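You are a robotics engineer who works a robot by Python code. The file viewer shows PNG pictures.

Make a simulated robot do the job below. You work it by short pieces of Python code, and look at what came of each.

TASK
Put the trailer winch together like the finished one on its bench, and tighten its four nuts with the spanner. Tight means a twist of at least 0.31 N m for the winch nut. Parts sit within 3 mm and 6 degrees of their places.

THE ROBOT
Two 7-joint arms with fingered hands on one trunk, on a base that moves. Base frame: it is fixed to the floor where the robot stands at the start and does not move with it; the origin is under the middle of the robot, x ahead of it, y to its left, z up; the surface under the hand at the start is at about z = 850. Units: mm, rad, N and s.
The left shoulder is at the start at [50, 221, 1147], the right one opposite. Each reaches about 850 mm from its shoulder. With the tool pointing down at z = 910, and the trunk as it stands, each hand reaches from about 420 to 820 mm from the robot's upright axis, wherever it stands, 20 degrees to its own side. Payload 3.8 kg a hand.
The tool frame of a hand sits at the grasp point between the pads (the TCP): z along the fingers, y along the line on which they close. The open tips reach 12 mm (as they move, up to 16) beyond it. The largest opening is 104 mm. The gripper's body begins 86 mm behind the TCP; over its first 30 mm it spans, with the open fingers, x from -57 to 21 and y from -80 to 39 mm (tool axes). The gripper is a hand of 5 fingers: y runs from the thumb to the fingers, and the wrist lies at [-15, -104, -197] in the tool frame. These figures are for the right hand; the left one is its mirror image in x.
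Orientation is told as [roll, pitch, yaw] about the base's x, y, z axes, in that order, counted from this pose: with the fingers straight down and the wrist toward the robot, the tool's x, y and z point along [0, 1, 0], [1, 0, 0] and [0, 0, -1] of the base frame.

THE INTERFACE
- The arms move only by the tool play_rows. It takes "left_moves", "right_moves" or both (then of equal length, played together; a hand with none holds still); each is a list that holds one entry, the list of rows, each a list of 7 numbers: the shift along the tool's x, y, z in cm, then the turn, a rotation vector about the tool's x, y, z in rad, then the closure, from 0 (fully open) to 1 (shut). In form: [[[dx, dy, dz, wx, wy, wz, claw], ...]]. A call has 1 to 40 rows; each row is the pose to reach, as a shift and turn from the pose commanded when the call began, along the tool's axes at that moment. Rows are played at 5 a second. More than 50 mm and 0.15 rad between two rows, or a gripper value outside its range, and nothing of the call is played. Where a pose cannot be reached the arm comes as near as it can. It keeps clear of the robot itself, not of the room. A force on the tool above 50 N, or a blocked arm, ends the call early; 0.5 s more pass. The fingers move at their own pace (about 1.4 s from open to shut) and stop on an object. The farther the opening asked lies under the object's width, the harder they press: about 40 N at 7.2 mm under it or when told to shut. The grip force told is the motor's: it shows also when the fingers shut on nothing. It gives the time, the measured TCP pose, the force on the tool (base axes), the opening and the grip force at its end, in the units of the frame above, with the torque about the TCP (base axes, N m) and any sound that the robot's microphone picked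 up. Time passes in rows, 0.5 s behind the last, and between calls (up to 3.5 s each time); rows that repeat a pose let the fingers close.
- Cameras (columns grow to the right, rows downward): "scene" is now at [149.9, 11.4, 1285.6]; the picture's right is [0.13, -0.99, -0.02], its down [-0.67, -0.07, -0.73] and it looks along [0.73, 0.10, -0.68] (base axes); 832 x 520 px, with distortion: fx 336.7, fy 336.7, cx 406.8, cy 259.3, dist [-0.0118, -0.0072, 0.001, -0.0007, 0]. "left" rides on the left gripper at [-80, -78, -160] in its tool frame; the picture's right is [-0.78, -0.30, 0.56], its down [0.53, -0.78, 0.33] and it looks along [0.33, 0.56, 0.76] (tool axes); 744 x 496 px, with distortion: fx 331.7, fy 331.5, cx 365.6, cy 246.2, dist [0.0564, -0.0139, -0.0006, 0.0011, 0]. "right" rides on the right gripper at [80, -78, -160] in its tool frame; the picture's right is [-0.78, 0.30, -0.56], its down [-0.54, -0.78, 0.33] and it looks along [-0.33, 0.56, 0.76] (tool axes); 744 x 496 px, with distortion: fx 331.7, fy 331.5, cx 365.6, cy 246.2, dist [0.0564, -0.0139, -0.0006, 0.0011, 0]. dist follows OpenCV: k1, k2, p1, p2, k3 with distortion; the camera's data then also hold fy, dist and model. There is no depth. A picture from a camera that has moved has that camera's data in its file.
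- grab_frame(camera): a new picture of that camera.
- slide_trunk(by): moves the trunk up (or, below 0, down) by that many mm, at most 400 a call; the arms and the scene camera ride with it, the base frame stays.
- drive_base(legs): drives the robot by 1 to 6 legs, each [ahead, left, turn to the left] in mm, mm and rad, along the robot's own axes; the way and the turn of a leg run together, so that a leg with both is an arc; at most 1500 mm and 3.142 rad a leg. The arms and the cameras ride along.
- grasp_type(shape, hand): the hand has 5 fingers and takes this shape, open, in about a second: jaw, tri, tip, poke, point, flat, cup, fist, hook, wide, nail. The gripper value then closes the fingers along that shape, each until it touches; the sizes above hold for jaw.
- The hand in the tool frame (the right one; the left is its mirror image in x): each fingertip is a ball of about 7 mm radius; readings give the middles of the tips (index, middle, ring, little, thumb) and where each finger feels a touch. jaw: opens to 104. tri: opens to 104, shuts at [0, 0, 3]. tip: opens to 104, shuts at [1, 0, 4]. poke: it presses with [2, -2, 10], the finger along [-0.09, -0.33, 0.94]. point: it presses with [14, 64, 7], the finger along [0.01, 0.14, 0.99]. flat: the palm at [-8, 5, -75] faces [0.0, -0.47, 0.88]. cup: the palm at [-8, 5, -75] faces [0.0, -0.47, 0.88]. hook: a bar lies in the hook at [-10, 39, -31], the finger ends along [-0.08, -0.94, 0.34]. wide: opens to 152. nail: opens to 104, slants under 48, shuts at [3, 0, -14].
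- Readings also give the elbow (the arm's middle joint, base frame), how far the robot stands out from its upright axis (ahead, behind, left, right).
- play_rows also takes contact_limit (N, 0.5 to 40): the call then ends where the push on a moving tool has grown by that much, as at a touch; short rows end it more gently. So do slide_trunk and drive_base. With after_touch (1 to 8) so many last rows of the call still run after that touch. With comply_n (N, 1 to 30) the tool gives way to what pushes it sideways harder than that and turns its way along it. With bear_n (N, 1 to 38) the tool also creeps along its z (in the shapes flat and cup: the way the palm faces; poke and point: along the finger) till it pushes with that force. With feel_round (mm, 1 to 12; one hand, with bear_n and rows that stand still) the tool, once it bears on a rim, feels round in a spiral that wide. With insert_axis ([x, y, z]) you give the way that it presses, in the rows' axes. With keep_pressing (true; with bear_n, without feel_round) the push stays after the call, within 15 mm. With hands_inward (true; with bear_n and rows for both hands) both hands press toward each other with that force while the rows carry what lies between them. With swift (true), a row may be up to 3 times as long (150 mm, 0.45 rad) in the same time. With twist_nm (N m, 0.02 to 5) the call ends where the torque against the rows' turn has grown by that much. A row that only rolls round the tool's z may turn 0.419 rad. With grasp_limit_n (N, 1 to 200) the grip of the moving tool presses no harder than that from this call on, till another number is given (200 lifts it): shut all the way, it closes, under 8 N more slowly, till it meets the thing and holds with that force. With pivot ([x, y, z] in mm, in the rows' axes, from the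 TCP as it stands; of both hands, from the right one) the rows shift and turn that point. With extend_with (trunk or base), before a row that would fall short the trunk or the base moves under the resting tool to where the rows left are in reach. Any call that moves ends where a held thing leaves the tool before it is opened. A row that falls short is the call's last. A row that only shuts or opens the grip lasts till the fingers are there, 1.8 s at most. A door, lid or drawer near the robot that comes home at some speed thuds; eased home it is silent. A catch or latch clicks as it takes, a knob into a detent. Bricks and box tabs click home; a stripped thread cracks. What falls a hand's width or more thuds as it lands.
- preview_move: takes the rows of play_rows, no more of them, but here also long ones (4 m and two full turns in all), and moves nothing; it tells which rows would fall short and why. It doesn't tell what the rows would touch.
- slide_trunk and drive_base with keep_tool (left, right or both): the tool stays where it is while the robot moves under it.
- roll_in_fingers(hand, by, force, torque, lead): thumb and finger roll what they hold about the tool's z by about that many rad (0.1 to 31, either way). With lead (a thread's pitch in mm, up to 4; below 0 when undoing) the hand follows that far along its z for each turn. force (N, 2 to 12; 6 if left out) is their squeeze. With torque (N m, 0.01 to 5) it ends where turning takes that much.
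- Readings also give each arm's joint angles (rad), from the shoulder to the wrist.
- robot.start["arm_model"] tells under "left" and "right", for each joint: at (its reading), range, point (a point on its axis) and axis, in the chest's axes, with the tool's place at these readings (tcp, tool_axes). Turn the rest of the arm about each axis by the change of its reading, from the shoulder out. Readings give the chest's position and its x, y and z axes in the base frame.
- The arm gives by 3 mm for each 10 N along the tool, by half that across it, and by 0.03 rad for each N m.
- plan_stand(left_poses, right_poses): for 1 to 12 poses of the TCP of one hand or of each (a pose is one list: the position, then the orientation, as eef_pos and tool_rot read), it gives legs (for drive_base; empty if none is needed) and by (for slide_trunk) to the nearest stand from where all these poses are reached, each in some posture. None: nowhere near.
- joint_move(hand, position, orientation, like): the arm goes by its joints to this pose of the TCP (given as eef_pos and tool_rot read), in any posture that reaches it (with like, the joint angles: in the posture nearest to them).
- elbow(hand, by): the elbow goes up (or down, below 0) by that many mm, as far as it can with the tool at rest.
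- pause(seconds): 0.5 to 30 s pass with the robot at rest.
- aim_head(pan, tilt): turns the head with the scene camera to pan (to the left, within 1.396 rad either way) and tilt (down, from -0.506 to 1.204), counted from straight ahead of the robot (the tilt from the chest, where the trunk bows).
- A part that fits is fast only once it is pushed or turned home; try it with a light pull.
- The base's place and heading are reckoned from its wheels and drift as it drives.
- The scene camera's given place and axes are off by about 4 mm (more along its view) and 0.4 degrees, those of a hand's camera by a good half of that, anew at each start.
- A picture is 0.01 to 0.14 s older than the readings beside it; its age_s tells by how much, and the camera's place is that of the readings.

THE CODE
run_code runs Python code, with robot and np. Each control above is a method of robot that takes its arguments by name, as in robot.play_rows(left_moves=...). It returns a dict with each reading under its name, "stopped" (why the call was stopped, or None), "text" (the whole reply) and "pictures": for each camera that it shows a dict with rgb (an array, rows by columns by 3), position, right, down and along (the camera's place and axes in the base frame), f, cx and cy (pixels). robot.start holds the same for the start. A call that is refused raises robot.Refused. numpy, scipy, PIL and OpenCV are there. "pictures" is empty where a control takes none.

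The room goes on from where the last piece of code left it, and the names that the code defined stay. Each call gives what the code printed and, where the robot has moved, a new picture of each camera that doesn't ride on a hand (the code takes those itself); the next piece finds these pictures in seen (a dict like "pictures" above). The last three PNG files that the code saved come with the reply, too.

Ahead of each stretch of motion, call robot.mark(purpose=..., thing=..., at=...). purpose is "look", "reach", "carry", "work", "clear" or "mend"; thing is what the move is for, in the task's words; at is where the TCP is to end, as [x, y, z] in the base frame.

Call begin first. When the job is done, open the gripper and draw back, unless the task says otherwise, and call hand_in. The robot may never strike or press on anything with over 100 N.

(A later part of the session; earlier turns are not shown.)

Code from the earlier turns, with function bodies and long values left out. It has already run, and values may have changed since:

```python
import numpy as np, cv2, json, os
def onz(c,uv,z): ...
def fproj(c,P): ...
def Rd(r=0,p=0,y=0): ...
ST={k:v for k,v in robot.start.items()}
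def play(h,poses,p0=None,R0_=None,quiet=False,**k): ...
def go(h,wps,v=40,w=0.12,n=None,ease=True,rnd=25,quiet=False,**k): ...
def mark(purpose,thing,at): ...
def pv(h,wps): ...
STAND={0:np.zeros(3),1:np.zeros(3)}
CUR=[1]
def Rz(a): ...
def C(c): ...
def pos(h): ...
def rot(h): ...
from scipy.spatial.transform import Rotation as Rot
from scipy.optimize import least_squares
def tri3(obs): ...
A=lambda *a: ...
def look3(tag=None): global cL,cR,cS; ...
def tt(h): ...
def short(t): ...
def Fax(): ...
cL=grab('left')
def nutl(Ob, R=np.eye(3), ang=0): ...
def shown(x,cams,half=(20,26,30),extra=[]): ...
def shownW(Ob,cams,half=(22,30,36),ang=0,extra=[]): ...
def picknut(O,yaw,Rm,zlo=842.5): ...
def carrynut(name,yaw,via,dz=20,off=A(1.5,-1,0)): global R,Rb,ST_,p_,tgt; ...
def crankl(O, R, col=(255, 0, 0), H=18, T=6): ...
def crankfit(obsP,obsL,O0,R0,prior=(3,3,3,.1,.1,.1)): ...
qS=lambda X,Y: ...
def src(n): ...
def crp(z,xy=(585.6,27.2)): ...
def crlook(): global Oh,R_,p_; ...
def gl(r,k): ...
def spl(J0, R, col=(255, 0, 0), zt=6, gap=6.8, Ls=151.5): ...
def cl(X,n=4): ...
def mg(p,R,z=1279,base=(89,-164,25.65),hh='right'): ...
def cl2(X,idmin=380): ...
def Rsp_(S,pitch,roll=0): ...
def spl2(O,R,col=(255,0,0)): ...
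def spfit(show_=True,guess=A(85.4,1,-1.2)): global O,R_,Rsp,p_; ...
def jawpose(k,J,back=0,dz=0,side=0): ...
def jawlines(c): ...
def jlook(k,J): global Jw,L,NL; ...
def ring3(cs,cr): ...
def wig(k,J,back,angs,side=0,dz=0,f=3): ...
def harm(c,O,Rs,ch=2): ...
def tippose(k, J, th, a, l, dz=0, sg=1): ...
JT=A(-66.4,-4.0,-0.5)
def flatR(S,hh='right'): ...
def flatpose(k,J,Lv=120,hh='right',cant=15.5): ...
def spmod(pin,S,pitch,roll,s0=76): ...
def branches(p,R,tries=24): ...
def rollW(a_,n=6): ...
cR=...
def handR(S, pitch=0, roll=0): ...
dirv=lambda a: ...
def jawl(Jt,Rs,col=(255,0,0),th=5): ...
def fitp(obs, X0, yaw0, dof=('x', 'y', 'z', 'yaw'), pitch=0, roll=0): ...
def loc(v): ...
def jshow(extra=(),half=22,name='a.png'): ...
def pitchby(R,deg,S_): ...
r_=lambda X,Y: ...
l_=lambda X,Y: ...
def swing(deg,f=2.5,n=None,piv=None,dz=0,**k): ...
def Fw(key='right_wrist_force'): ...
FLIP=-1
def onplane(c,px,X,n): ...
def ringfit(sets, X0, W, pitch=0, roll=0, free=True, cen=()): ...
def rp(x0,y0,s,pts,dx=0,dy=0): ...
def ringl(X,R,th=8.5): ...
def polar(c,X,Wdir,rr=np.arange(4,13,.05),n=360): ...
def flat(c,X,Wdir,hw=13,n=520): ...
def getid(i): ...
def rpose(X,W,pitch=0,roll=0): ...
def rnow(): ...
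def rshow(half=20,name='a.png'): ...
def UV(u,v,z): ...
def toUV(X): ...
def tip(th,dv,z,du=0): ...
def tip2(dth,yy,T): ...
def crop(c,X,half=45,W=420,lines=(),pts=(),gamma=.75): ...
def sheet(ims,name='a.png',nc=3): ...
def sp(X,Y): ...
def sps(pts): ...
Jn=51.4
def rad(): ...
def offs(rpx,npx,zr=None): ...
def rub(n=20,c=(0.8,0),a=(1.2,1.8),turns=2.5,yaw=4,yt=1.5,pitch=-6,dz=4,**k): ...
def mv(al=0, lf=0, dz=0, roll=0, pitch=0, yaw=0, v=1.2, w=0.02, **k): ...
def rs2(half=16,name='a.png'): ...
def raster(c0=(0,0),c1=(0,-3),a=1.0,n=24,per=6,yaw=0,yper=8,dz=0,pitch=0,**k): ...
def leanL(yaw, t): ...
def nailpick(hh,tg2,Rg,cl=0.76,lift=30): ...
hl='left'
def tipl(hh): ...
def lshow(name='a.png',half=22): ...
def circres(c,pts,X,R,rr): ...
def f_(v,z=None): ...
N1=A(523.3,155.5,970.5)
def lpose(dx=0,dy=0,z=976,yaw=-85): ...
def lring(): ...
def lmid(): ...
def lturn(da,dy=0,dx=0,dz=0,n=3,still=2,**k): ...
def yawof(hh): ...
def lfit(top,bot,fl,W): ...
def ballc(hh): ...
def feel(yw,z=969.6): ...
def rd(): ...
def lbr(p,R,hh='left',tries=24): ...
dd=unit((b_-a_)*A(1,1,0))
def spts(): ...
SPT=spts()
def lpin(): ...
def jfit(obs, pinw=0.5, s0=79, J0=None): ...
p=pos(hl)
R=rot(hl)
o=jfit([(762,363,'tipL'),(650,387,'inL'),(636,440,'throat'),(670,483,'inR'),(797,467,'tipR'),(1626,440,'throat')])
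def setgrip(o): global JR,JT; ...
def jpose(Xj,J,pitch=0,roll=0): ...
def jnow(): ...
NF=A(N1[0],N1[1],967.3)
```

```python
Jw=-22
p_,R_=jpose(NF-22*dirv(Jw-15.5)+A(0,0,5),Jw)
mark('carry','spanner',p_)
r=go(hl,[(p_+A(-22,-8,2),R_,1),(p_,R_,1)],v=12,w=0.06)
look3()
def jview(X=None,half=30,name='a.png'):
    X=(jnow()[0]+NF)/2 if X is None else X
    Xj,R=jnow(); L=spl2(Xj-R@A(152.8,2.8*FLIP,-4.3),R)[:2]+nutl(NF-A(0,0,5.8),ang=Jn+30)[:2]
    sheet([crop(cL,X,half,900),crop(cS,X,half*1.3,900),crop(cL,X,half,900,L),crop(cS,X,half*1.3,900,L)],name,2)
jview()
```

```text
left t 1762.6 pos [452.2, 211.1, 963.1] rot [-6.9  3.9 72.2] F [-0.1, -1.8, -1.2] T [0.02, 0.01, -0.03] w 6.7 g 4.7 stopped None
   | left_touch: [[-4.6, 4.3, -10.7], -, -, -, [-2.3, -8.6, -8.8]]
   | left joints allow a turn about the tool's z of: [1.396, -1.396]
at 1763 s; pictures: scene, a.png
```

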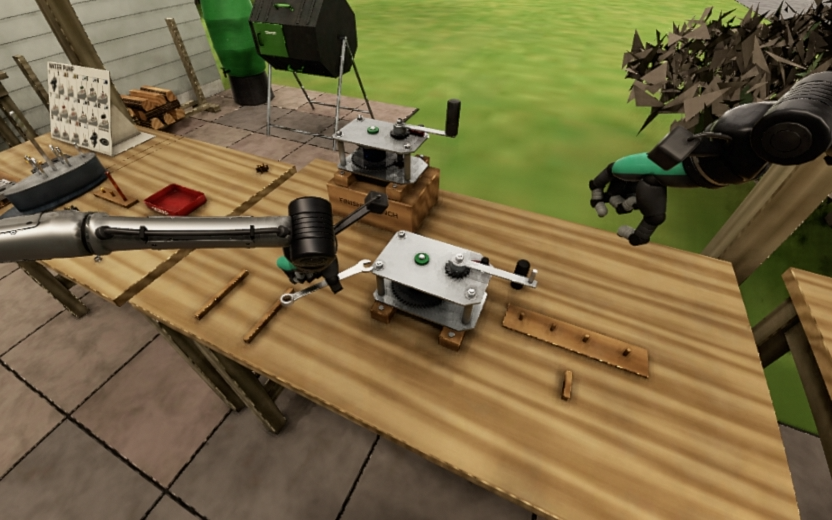

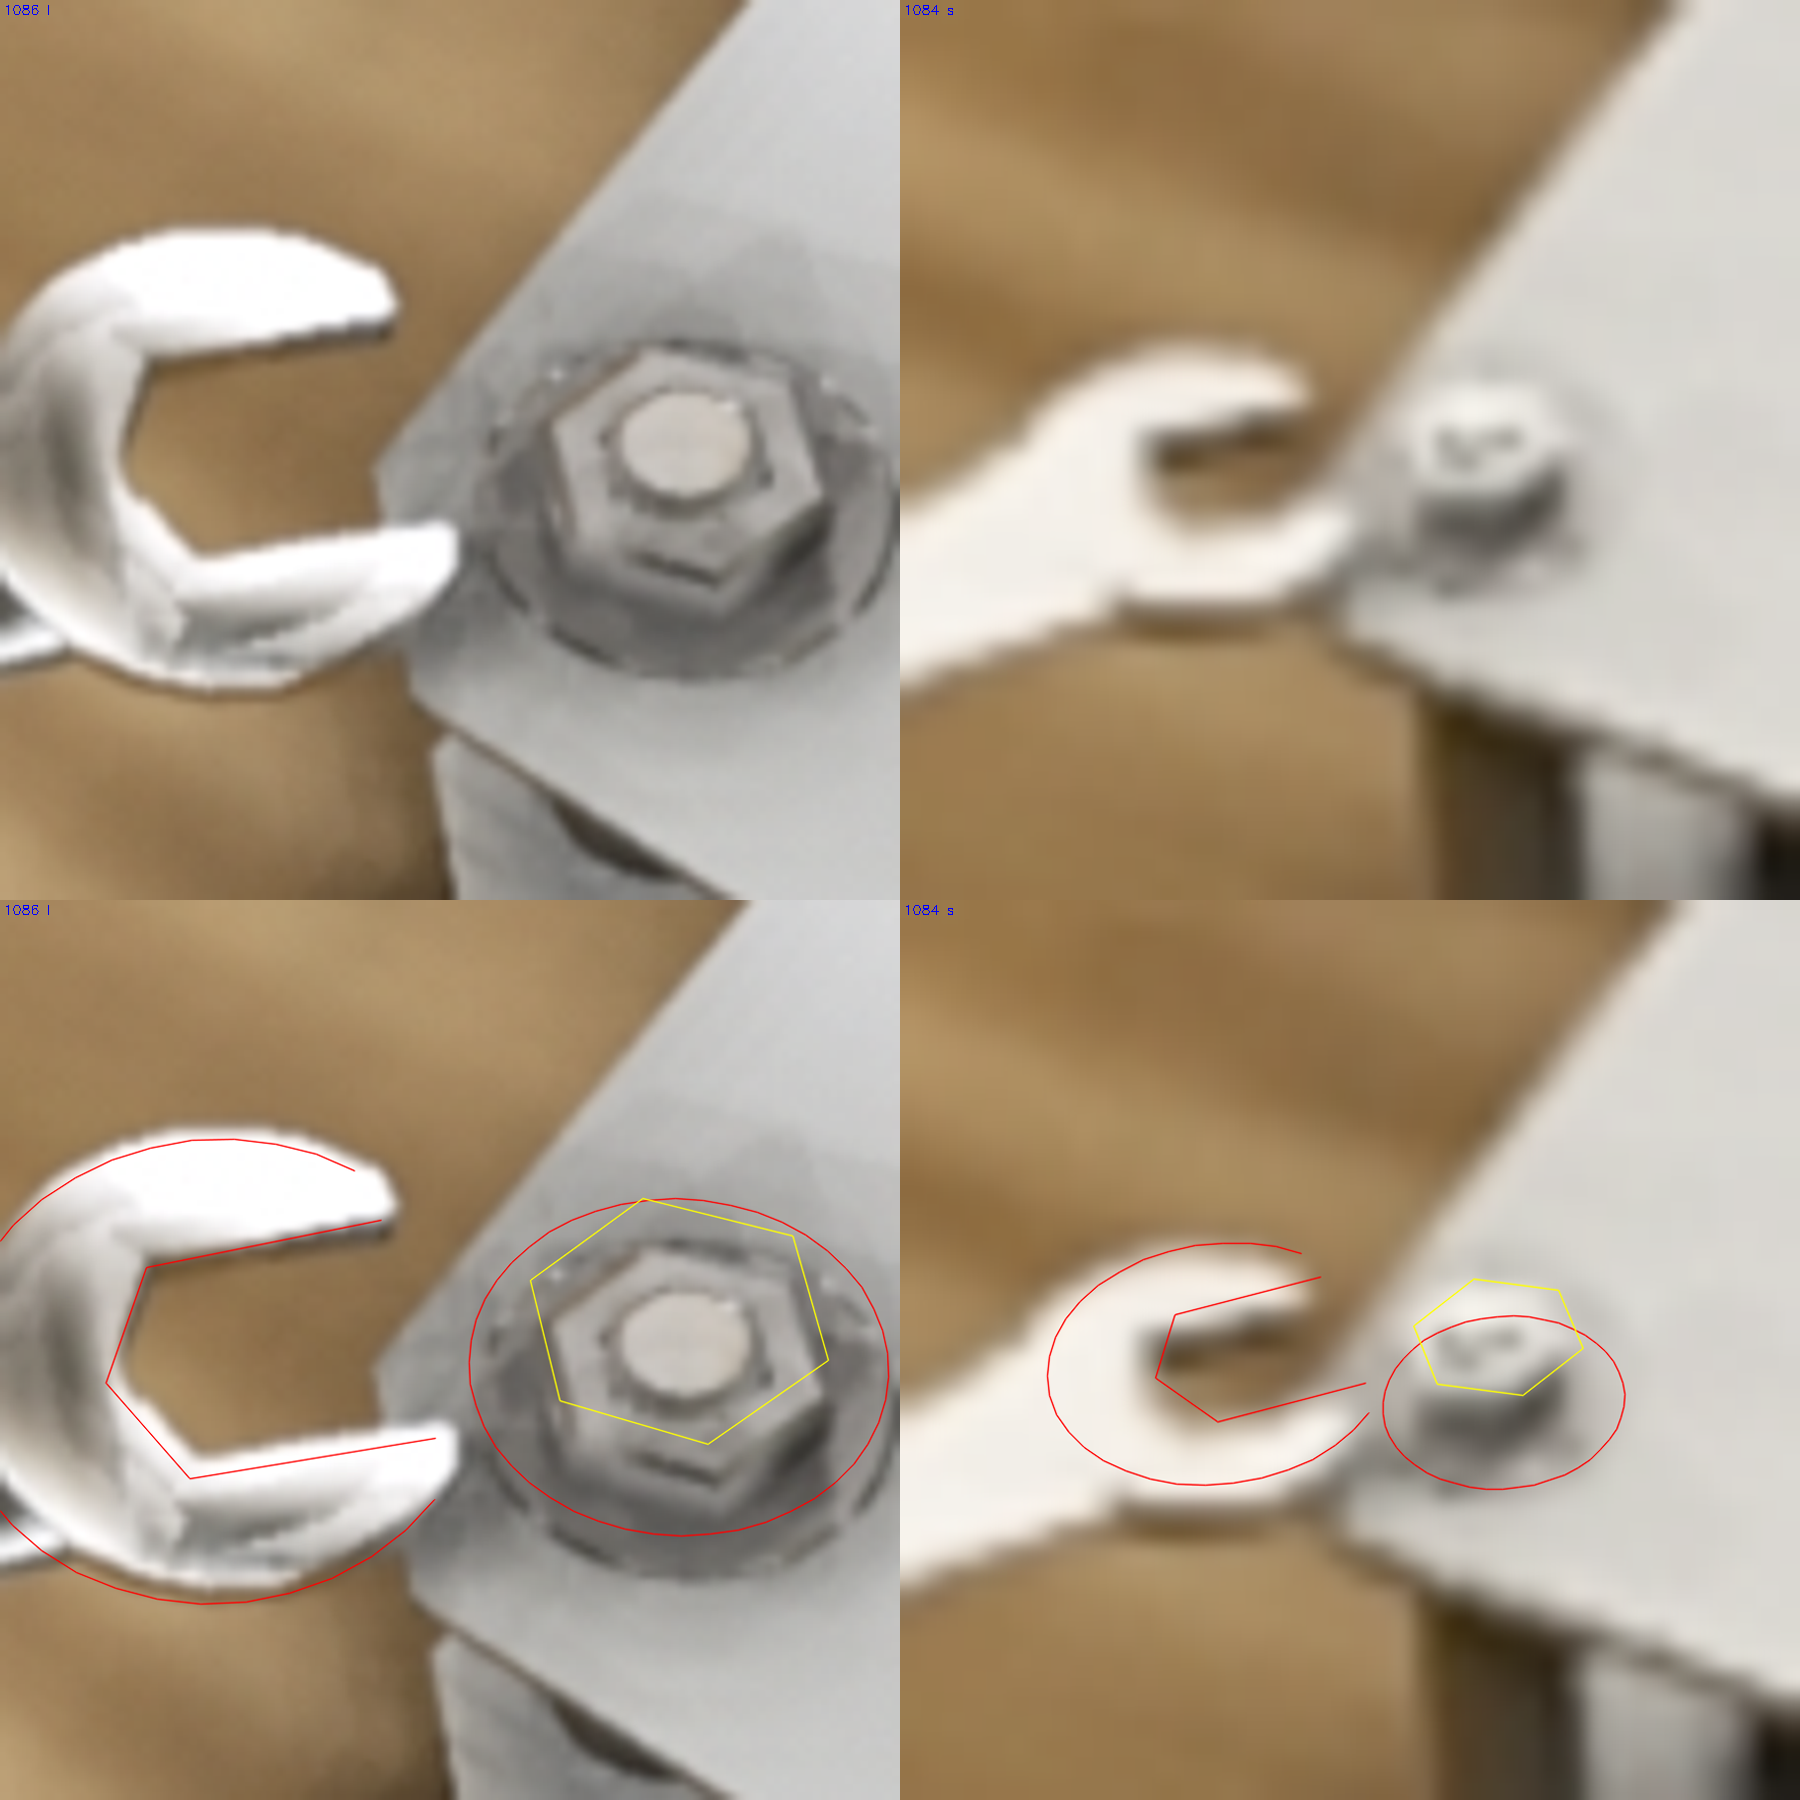

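```python
st=onz(*sp(686,443),973.3); fl=onz(*sp(692,509),963); print(st,fl)
a1=tri3([sp(686,443),sp(1487,425)]); a2=tri3([sp(118,468),sp(1143,480)]); a3=tri3([sp(395,315),sp(1308,400)]); a4=tri3([sp(452,527),sp(1352,512)])
print(a1,a2,a3,a4)
o=jfit([(392,318,'tipL'),(146,360,'inL'),(116,474,'throat'),(194,563,'inR'),(445,528,'tipR')])
print(jnow()[0])
```

```text
[521.74 153.59 973.3 ] [521.67 152.82 963.  ]
(array([520.81, 153.73, 975.07]), [0.7, 0.7]) (array([501.07, 175.54, 973.46]), [0.8, 0.8]) (array([518.77, 171.34, 970.41]), [0.9, 0.9]) (array([510.73, 160.7 , 969.35]), [1.0, 1.0])
J -22.5 pitch -1.3 roll -3.0 s 79.7 jaw centre [506.7 169.8 971.3] tool [-74.5  -9.8   1.4] res [-0.3 -0.3  1.2  0.  -0.3 -0.3  0.1  0.4 -0.6  0.   0.1 -0.4  0.1]
[505.9  169.5  972.52]
at 1763 s; pictures: none, as the robot has not moved
```

```python
setgrip(o); NF=A(521.7,153.3,967.3)
def jrel():
    Xj,R=jnow(); Jd=np.degrees(np.arctan2(R[1,0],R[0,0])); v=Rz(np.radians(-(Jd-15.5)))@(Xj-NF)
    F=Rz(STAND[CUR[0]][2]-np.radians(Jd-15.5))@A(*ST['left_wrist_force'])
    return 'J %.1f jaw-nut(al,lf,up) %s F(al,lf,up) %s'%(Jd,np.round(v,1),np.round(F,1))
Jw=-22.5
p1,R_=jpose(NF-15*dirv(Jw-15.5)+A(0,0,3.5),Jw,-1.3,-3); p2=p1-A(0,0,2.5)
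mark('work','spanner',p2+15*dirv(Jw-15.5))
r=go(hl,[(p1,R_,1),(p2,R_,1)],v=2.5,rnd=1,contact_limit=2.5,quiet=True); print(r['stopped'],jrel())
look3(); jview(half=25)
```

```text
stopped in row 5 (left hand): the force on the tool changed by as much as was asked; the commanded pose now lies on the row's line, as far along as the tool got J -22.5 jaw-nut(al,lf,up) [-20.2   3.4   3. ] F(al,lf,up) [-1.2 -0.1 -0.9]
at 1764 s; pictures: scene, a.png
```

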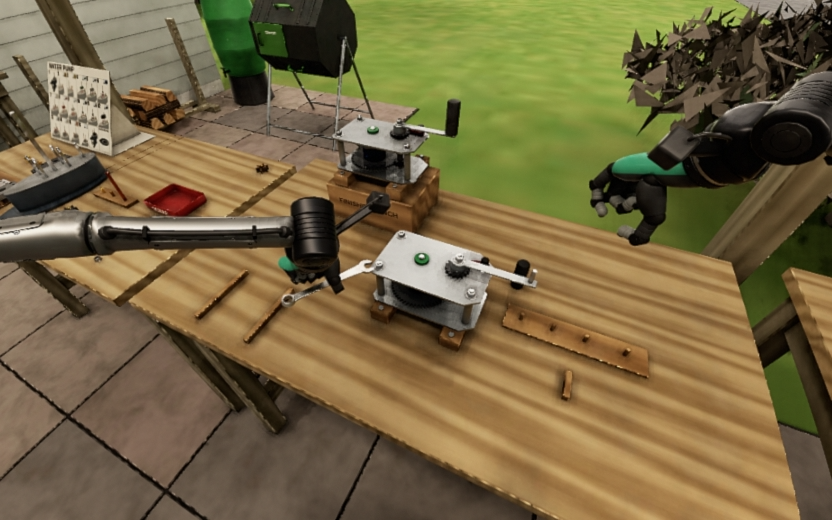

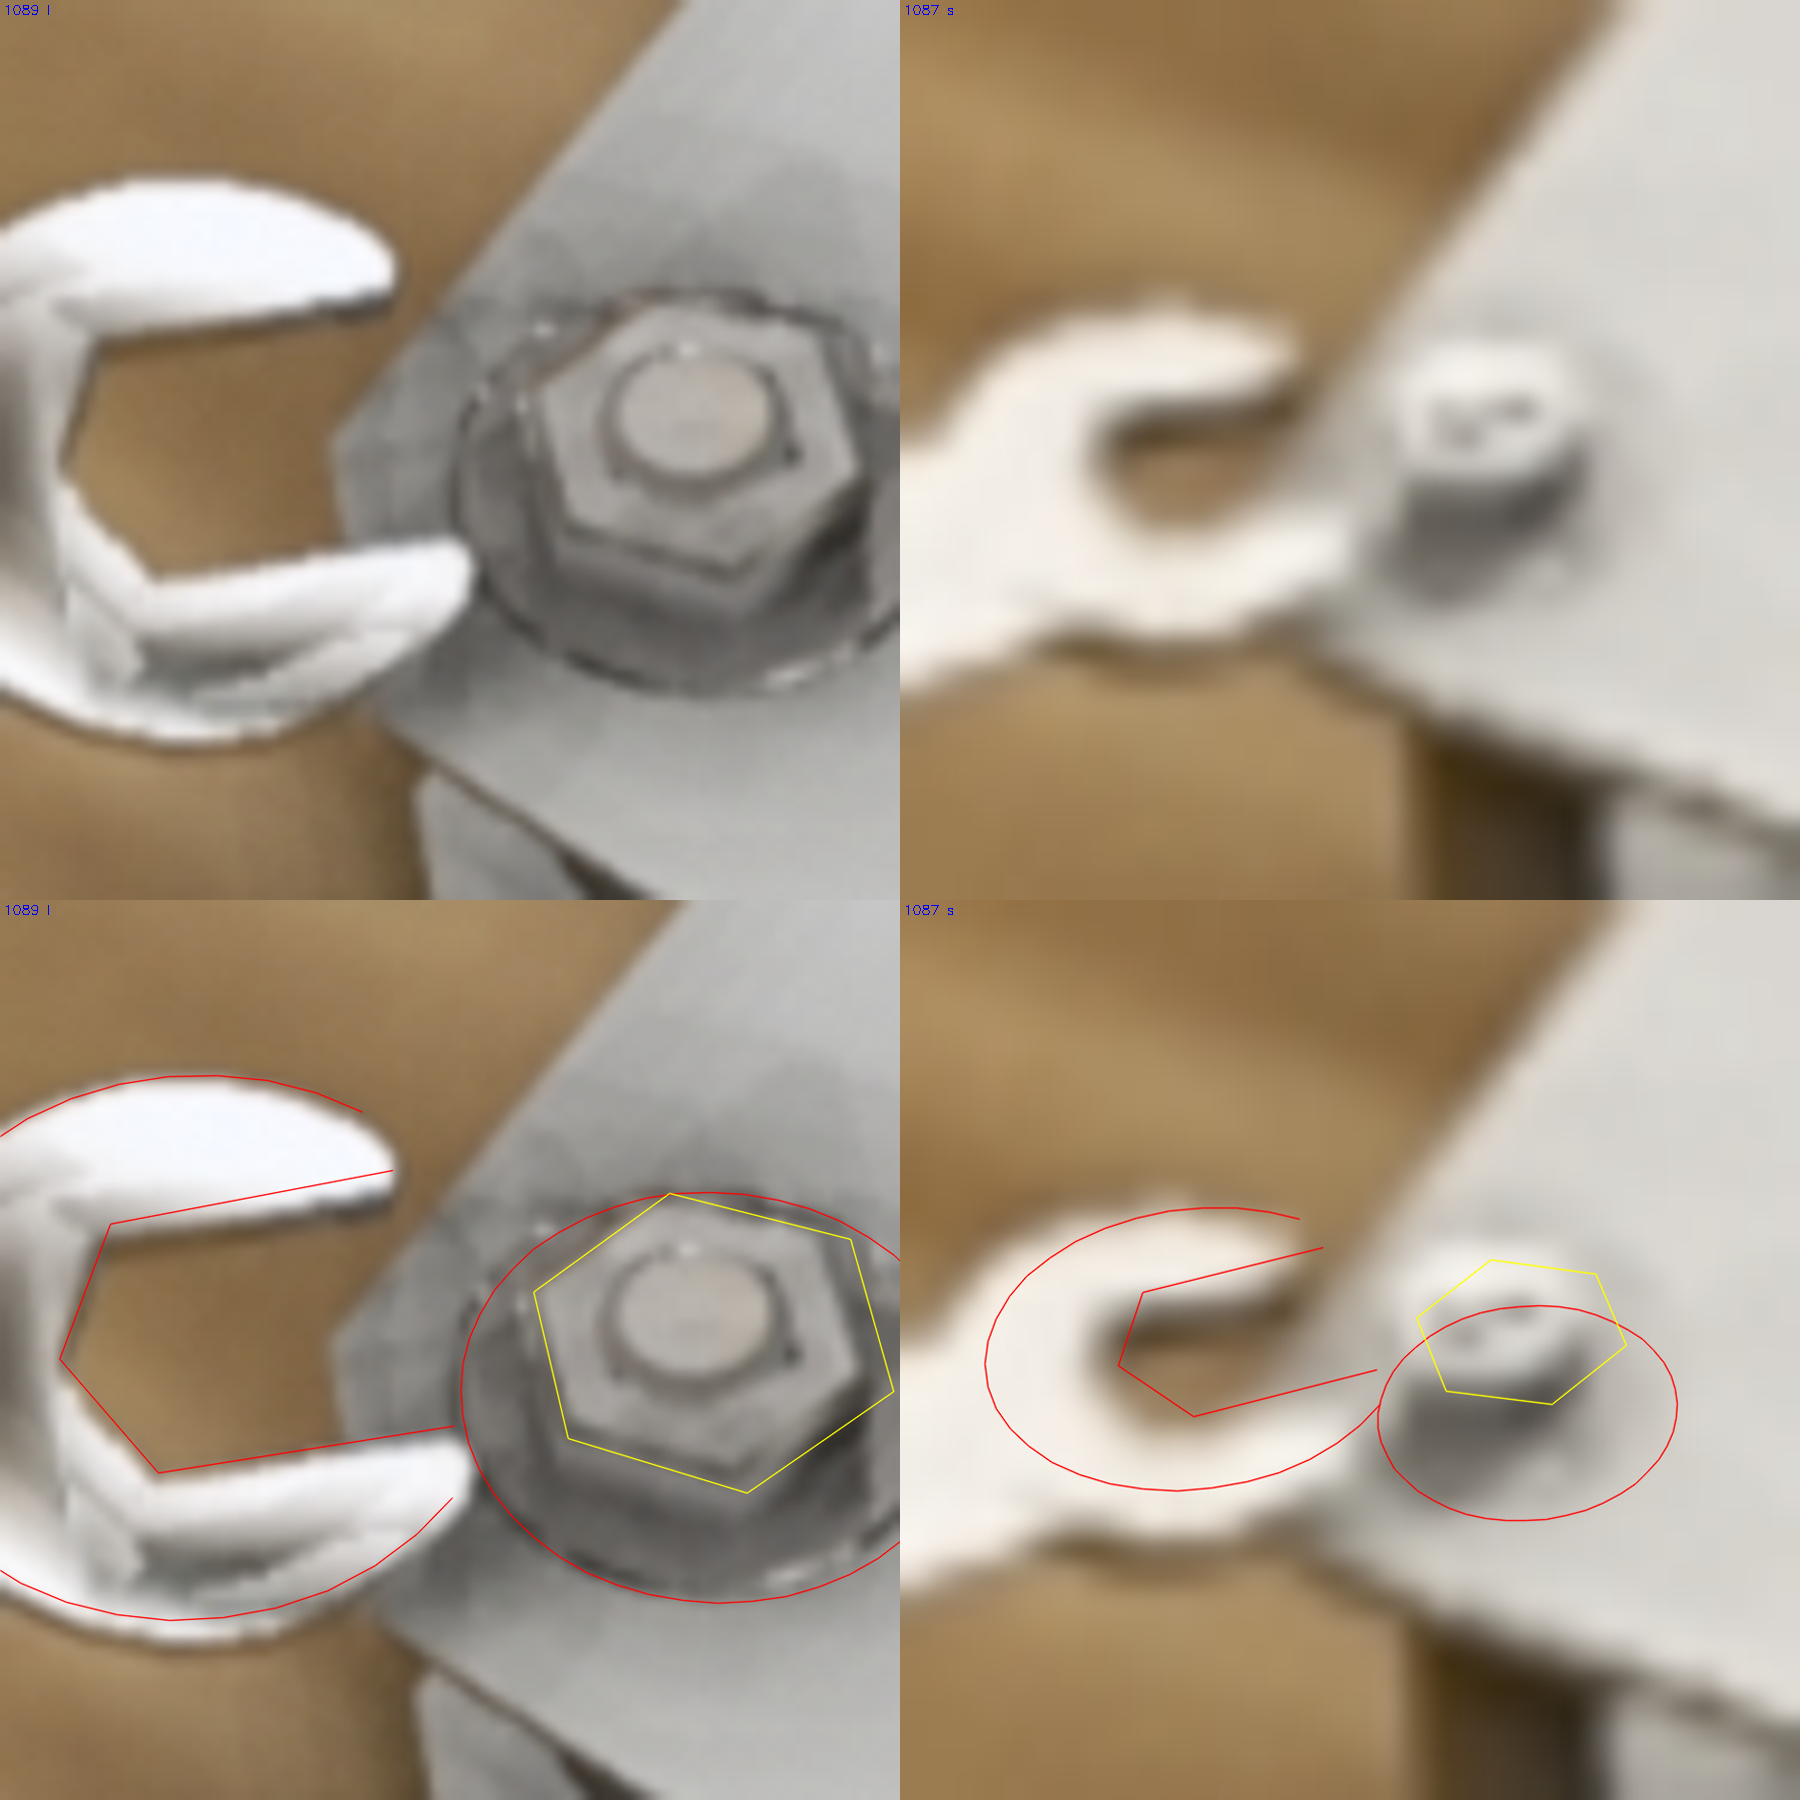

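```python
def jmv(al=0,lf=0,dz=0,dJ=0,n=2,still=2,piv=None,**k):
    p=pos(hl); R=rot(hl); Xj,Rj=jnow(); Jd=np.degrees(np.arctan2(Rj[1,0],Rj[0,0]))-15.5; c=NF if piv is None else piv; rows=[]
    for i in range(n):
        f=(i+1)/n; Z=Rz(np.radians(dJ*f)); rows.append((c+Z@(p-c+f*(al*dirv(Jd)+lf*dirv(Jd+90)))+A(0,0,f*dz),Z@R,1))
    r=play(hl,rows+[rows[-1]]*still,quiet=True,**k)
    Fm=Rz(STAND[CUR[0]][2]-np.radians(Jd+dJ))@A(*ST['left_mean force']) if still>=2 and not r['stopped'] else None
    print(jrel(),'mean',None if Fm is None else np.round(Fm,1),'w',ST['left_gripper_width'],tt(hl),(r['stopped'] or '')[:70]); return r
jmv(0,-2.6,0)
jmv(3,0,0)
jmv(2.5,0,-1)
look3(); jview(half=25)
```

```text
J -22.5 jaw-nut(al,lf,up) [-18.2  -0.    5.4] F(al,lf,up) [-0.4  0.2 -0.9] mean [-0.1  0.2 -1. ] w 7.0 [-4.1, 4.6, -9.3] None [-0.7, -7.4, -7.9] 
J -22.5 jaw-nut(al,lf,up) [-17.1   1.    4.5] F(al,lf,up) [-3.7 -0.4  0.8] mean [-3.4 -0.  -0.2] w 7.0 [-1.7, 5.3, -8.5] None [0.7, -7.8, -7.5] 
J -22.5 jaw-nut(al,lf,up) [-13.4   0.1   4.2] F(al,lf,up) [-1.6 -1.2  0. ] mean [-2.3 -0.3 -0.9] w 7.1 [-1.3, 4.9, -9.4] None [0.1, -7.6, -7.8]
at 1767 s; pictures: scene, a.png
```

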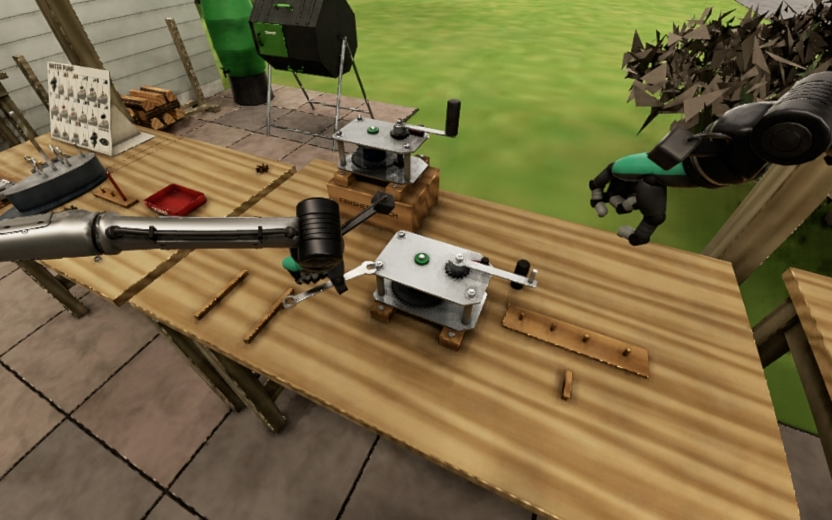

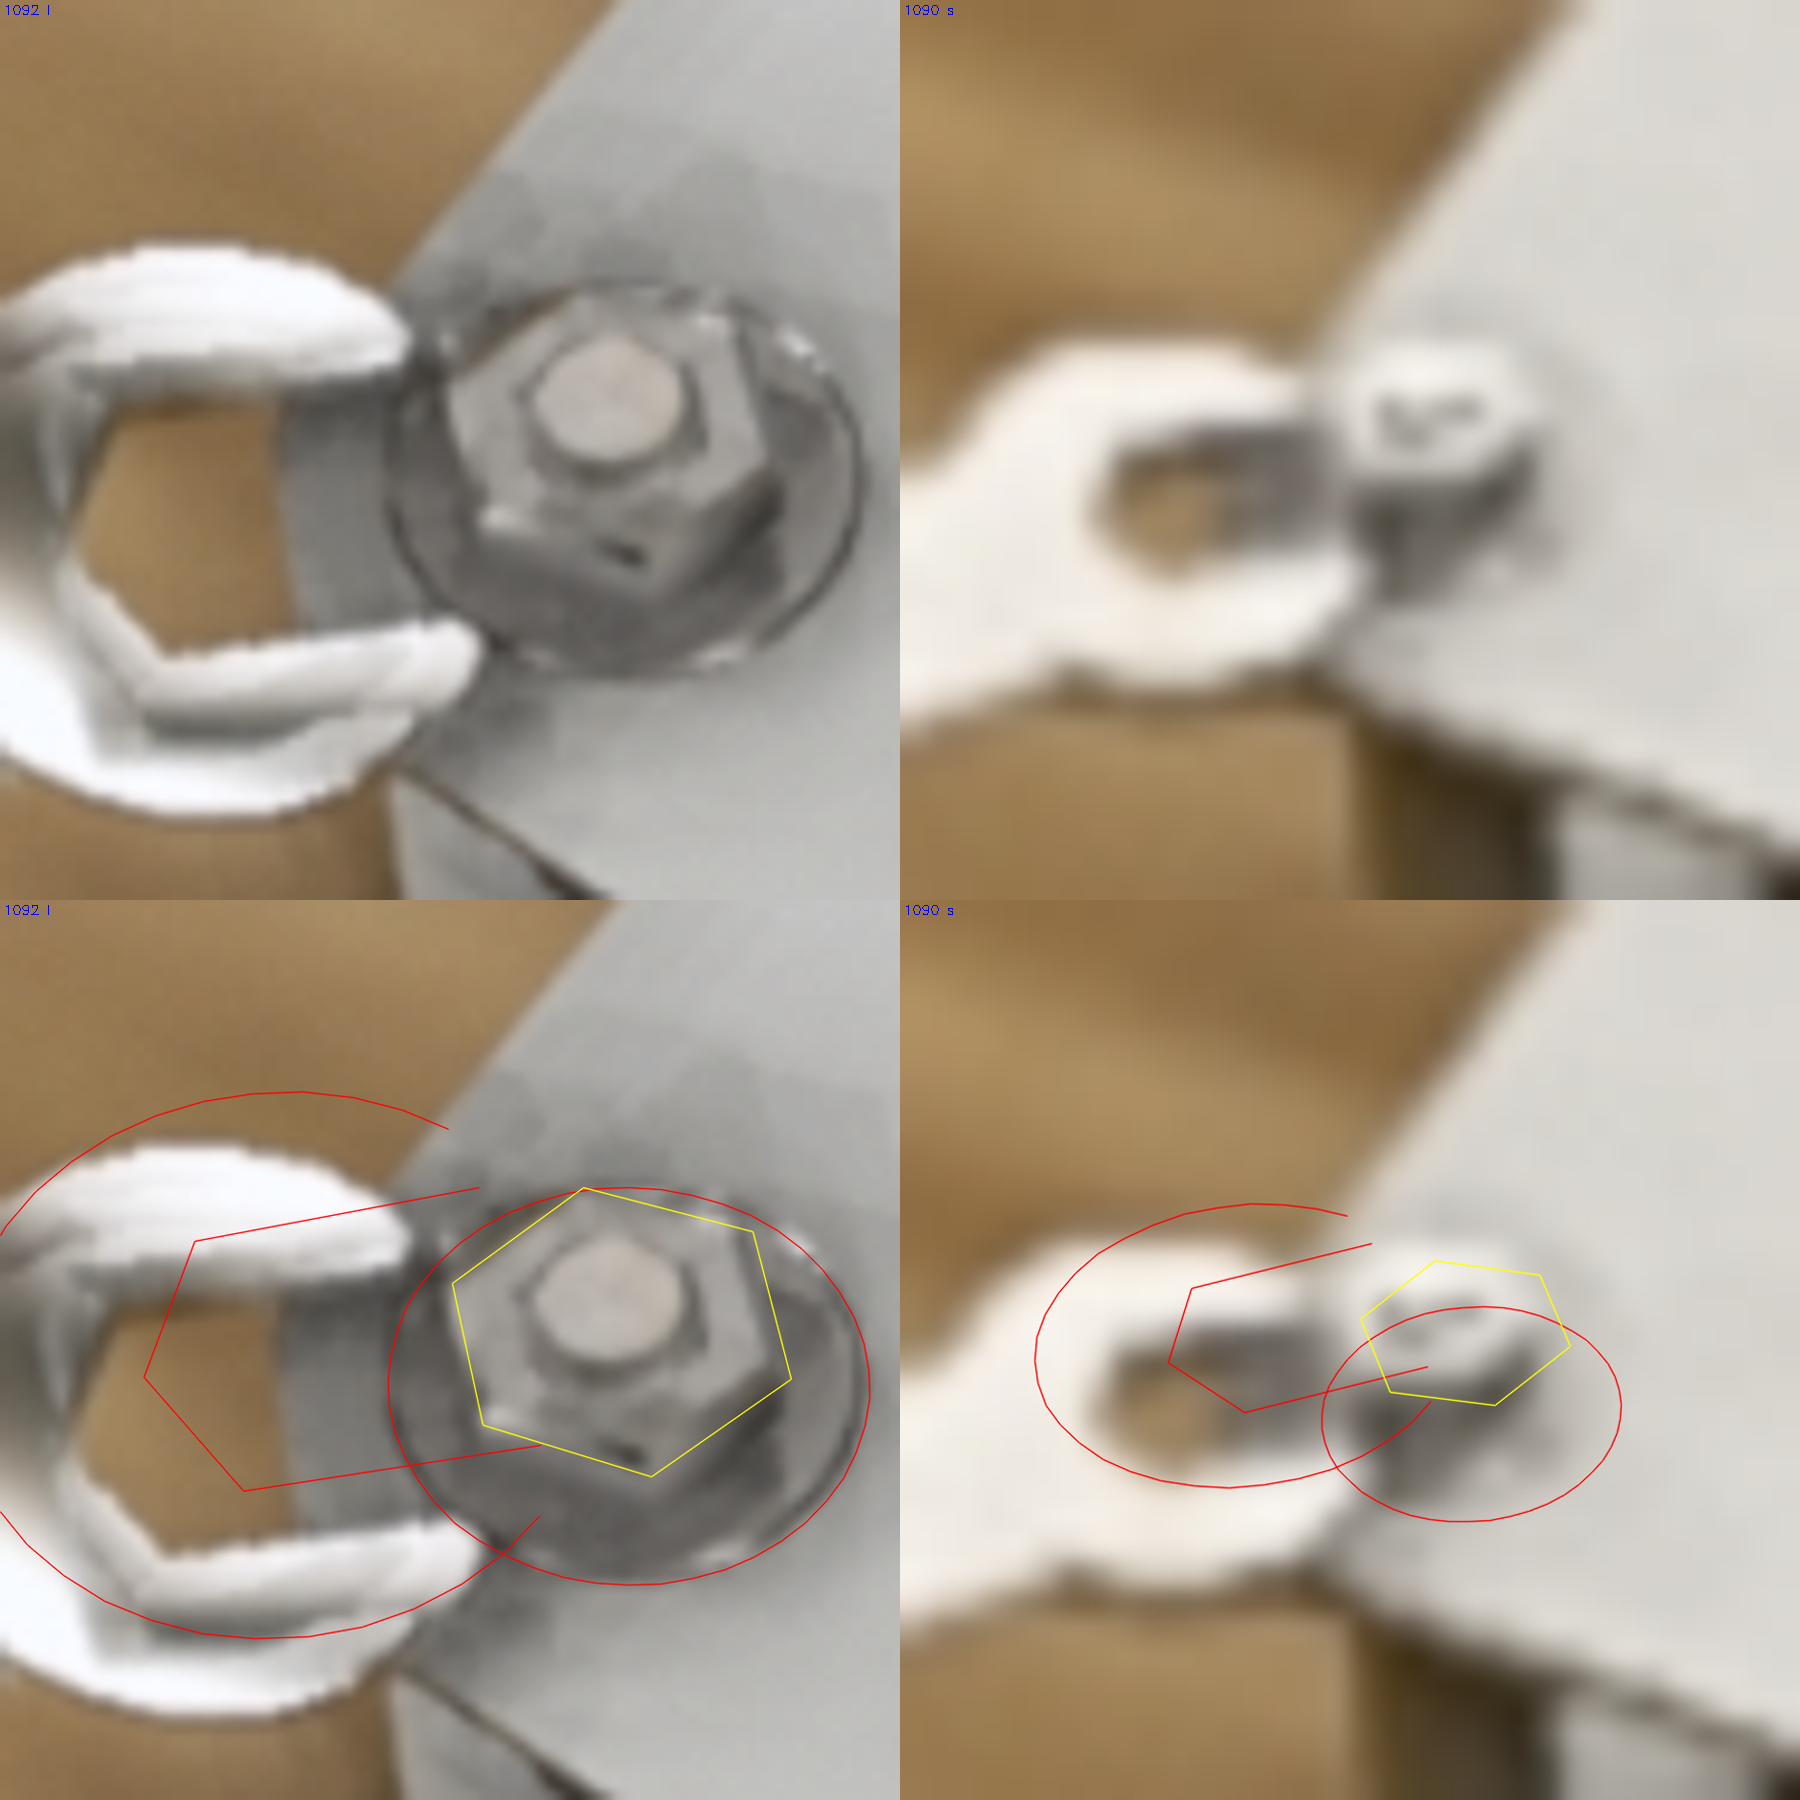

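```python
print(tri3([sp(608,398),sp(1425,390)]),tri3([sp(65,560),sp(1092,515)]))
o=jfit([(402,368,'tipL'),(100,400,'inL'),(62,560,'throat'),(160,662,'inR'),(470,625,'tipR')],s0=83)
setgrip(o); print(jrel())
jmv(-2.5,0,7,n=3)
look3(); jview(half=25)
```

```text
(array([520.95, 154.45, 974.74]), [1.1, 1.1]) (array([499.43, 167.32, 973.9 ]), [1.0, 1.0])
J -23.1 pitch -0.1 roll 2.7 s 84.5 jaw centre [505.9 161.7 972.9] tool [-69.7 -11.5  -0.4] res [-0.3 -1.   1.6  0.7  0.1 -1.3  0.1  0.8 -1.4  0.5  0.2 -1.   0.2]
J -23.1 jaw-nut(al,lf,up) [-17.6  -3.3   5.6] F(al,lf,up) [-1.6 -1.2  0. ]
J -23.2 jaw-nut(al,lf,up) [-19.6  -3.7  12.9] F(al,lf,up) [-0.3 -0.2 -0.6] mean [ 0.1 -0.1 -1.2] w 7.1 [-1.6, 5.5, -9.6] None [-0.2, -9.2, -7.9]
at 1768 s; pictures: scene, a.png
```

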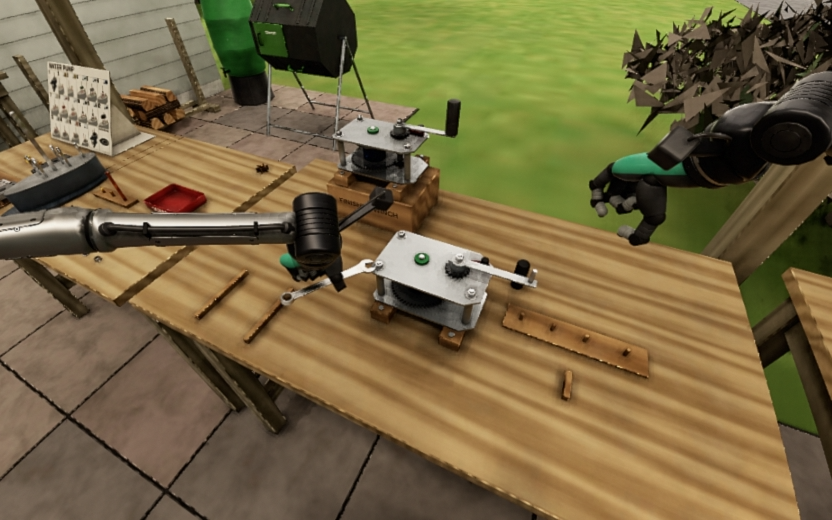

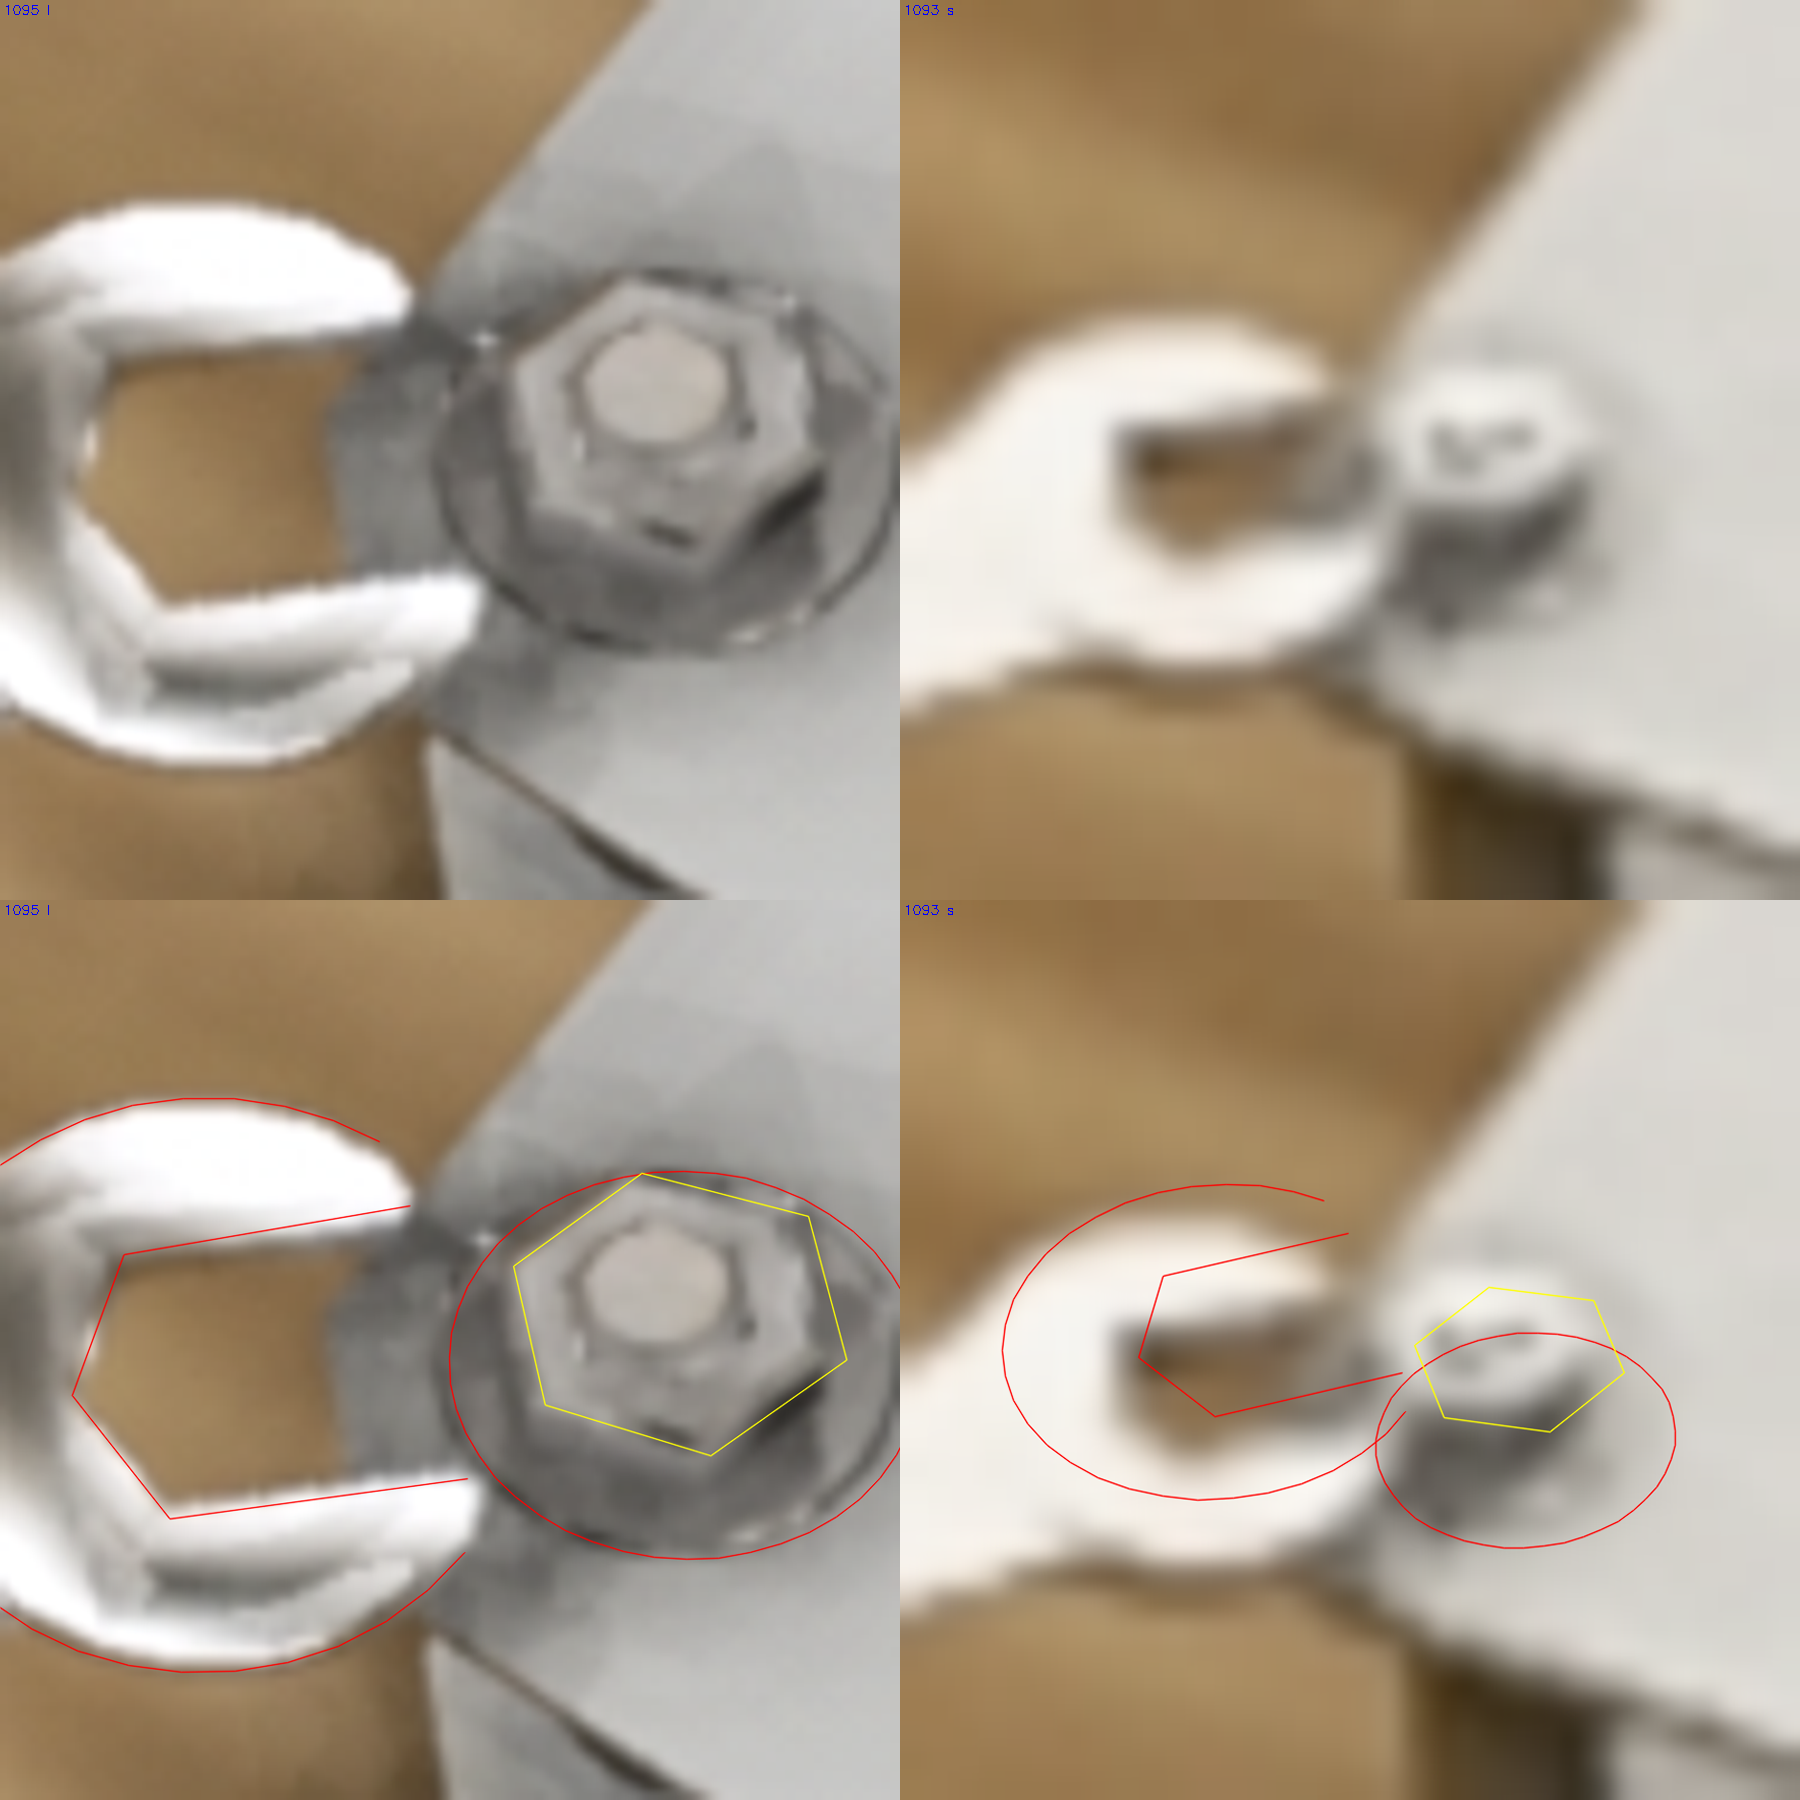

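```python
print(fproj(C(cR),NF), C(cR)['position'])
Xj,R=jnow(); O_=Xj-R@A(152.8,2.8*FLIP,-4.3)
sheet([crop(cS,lpin(),110,900,spl2(O_,R)),crop(cR,NF,150,900,spl2(O_,R))],'a.png',2)
```

```text
[[17.91  1.64]] [ 524.28 -167.6  1273.77]
at 1768 s; pictures: a.png
```

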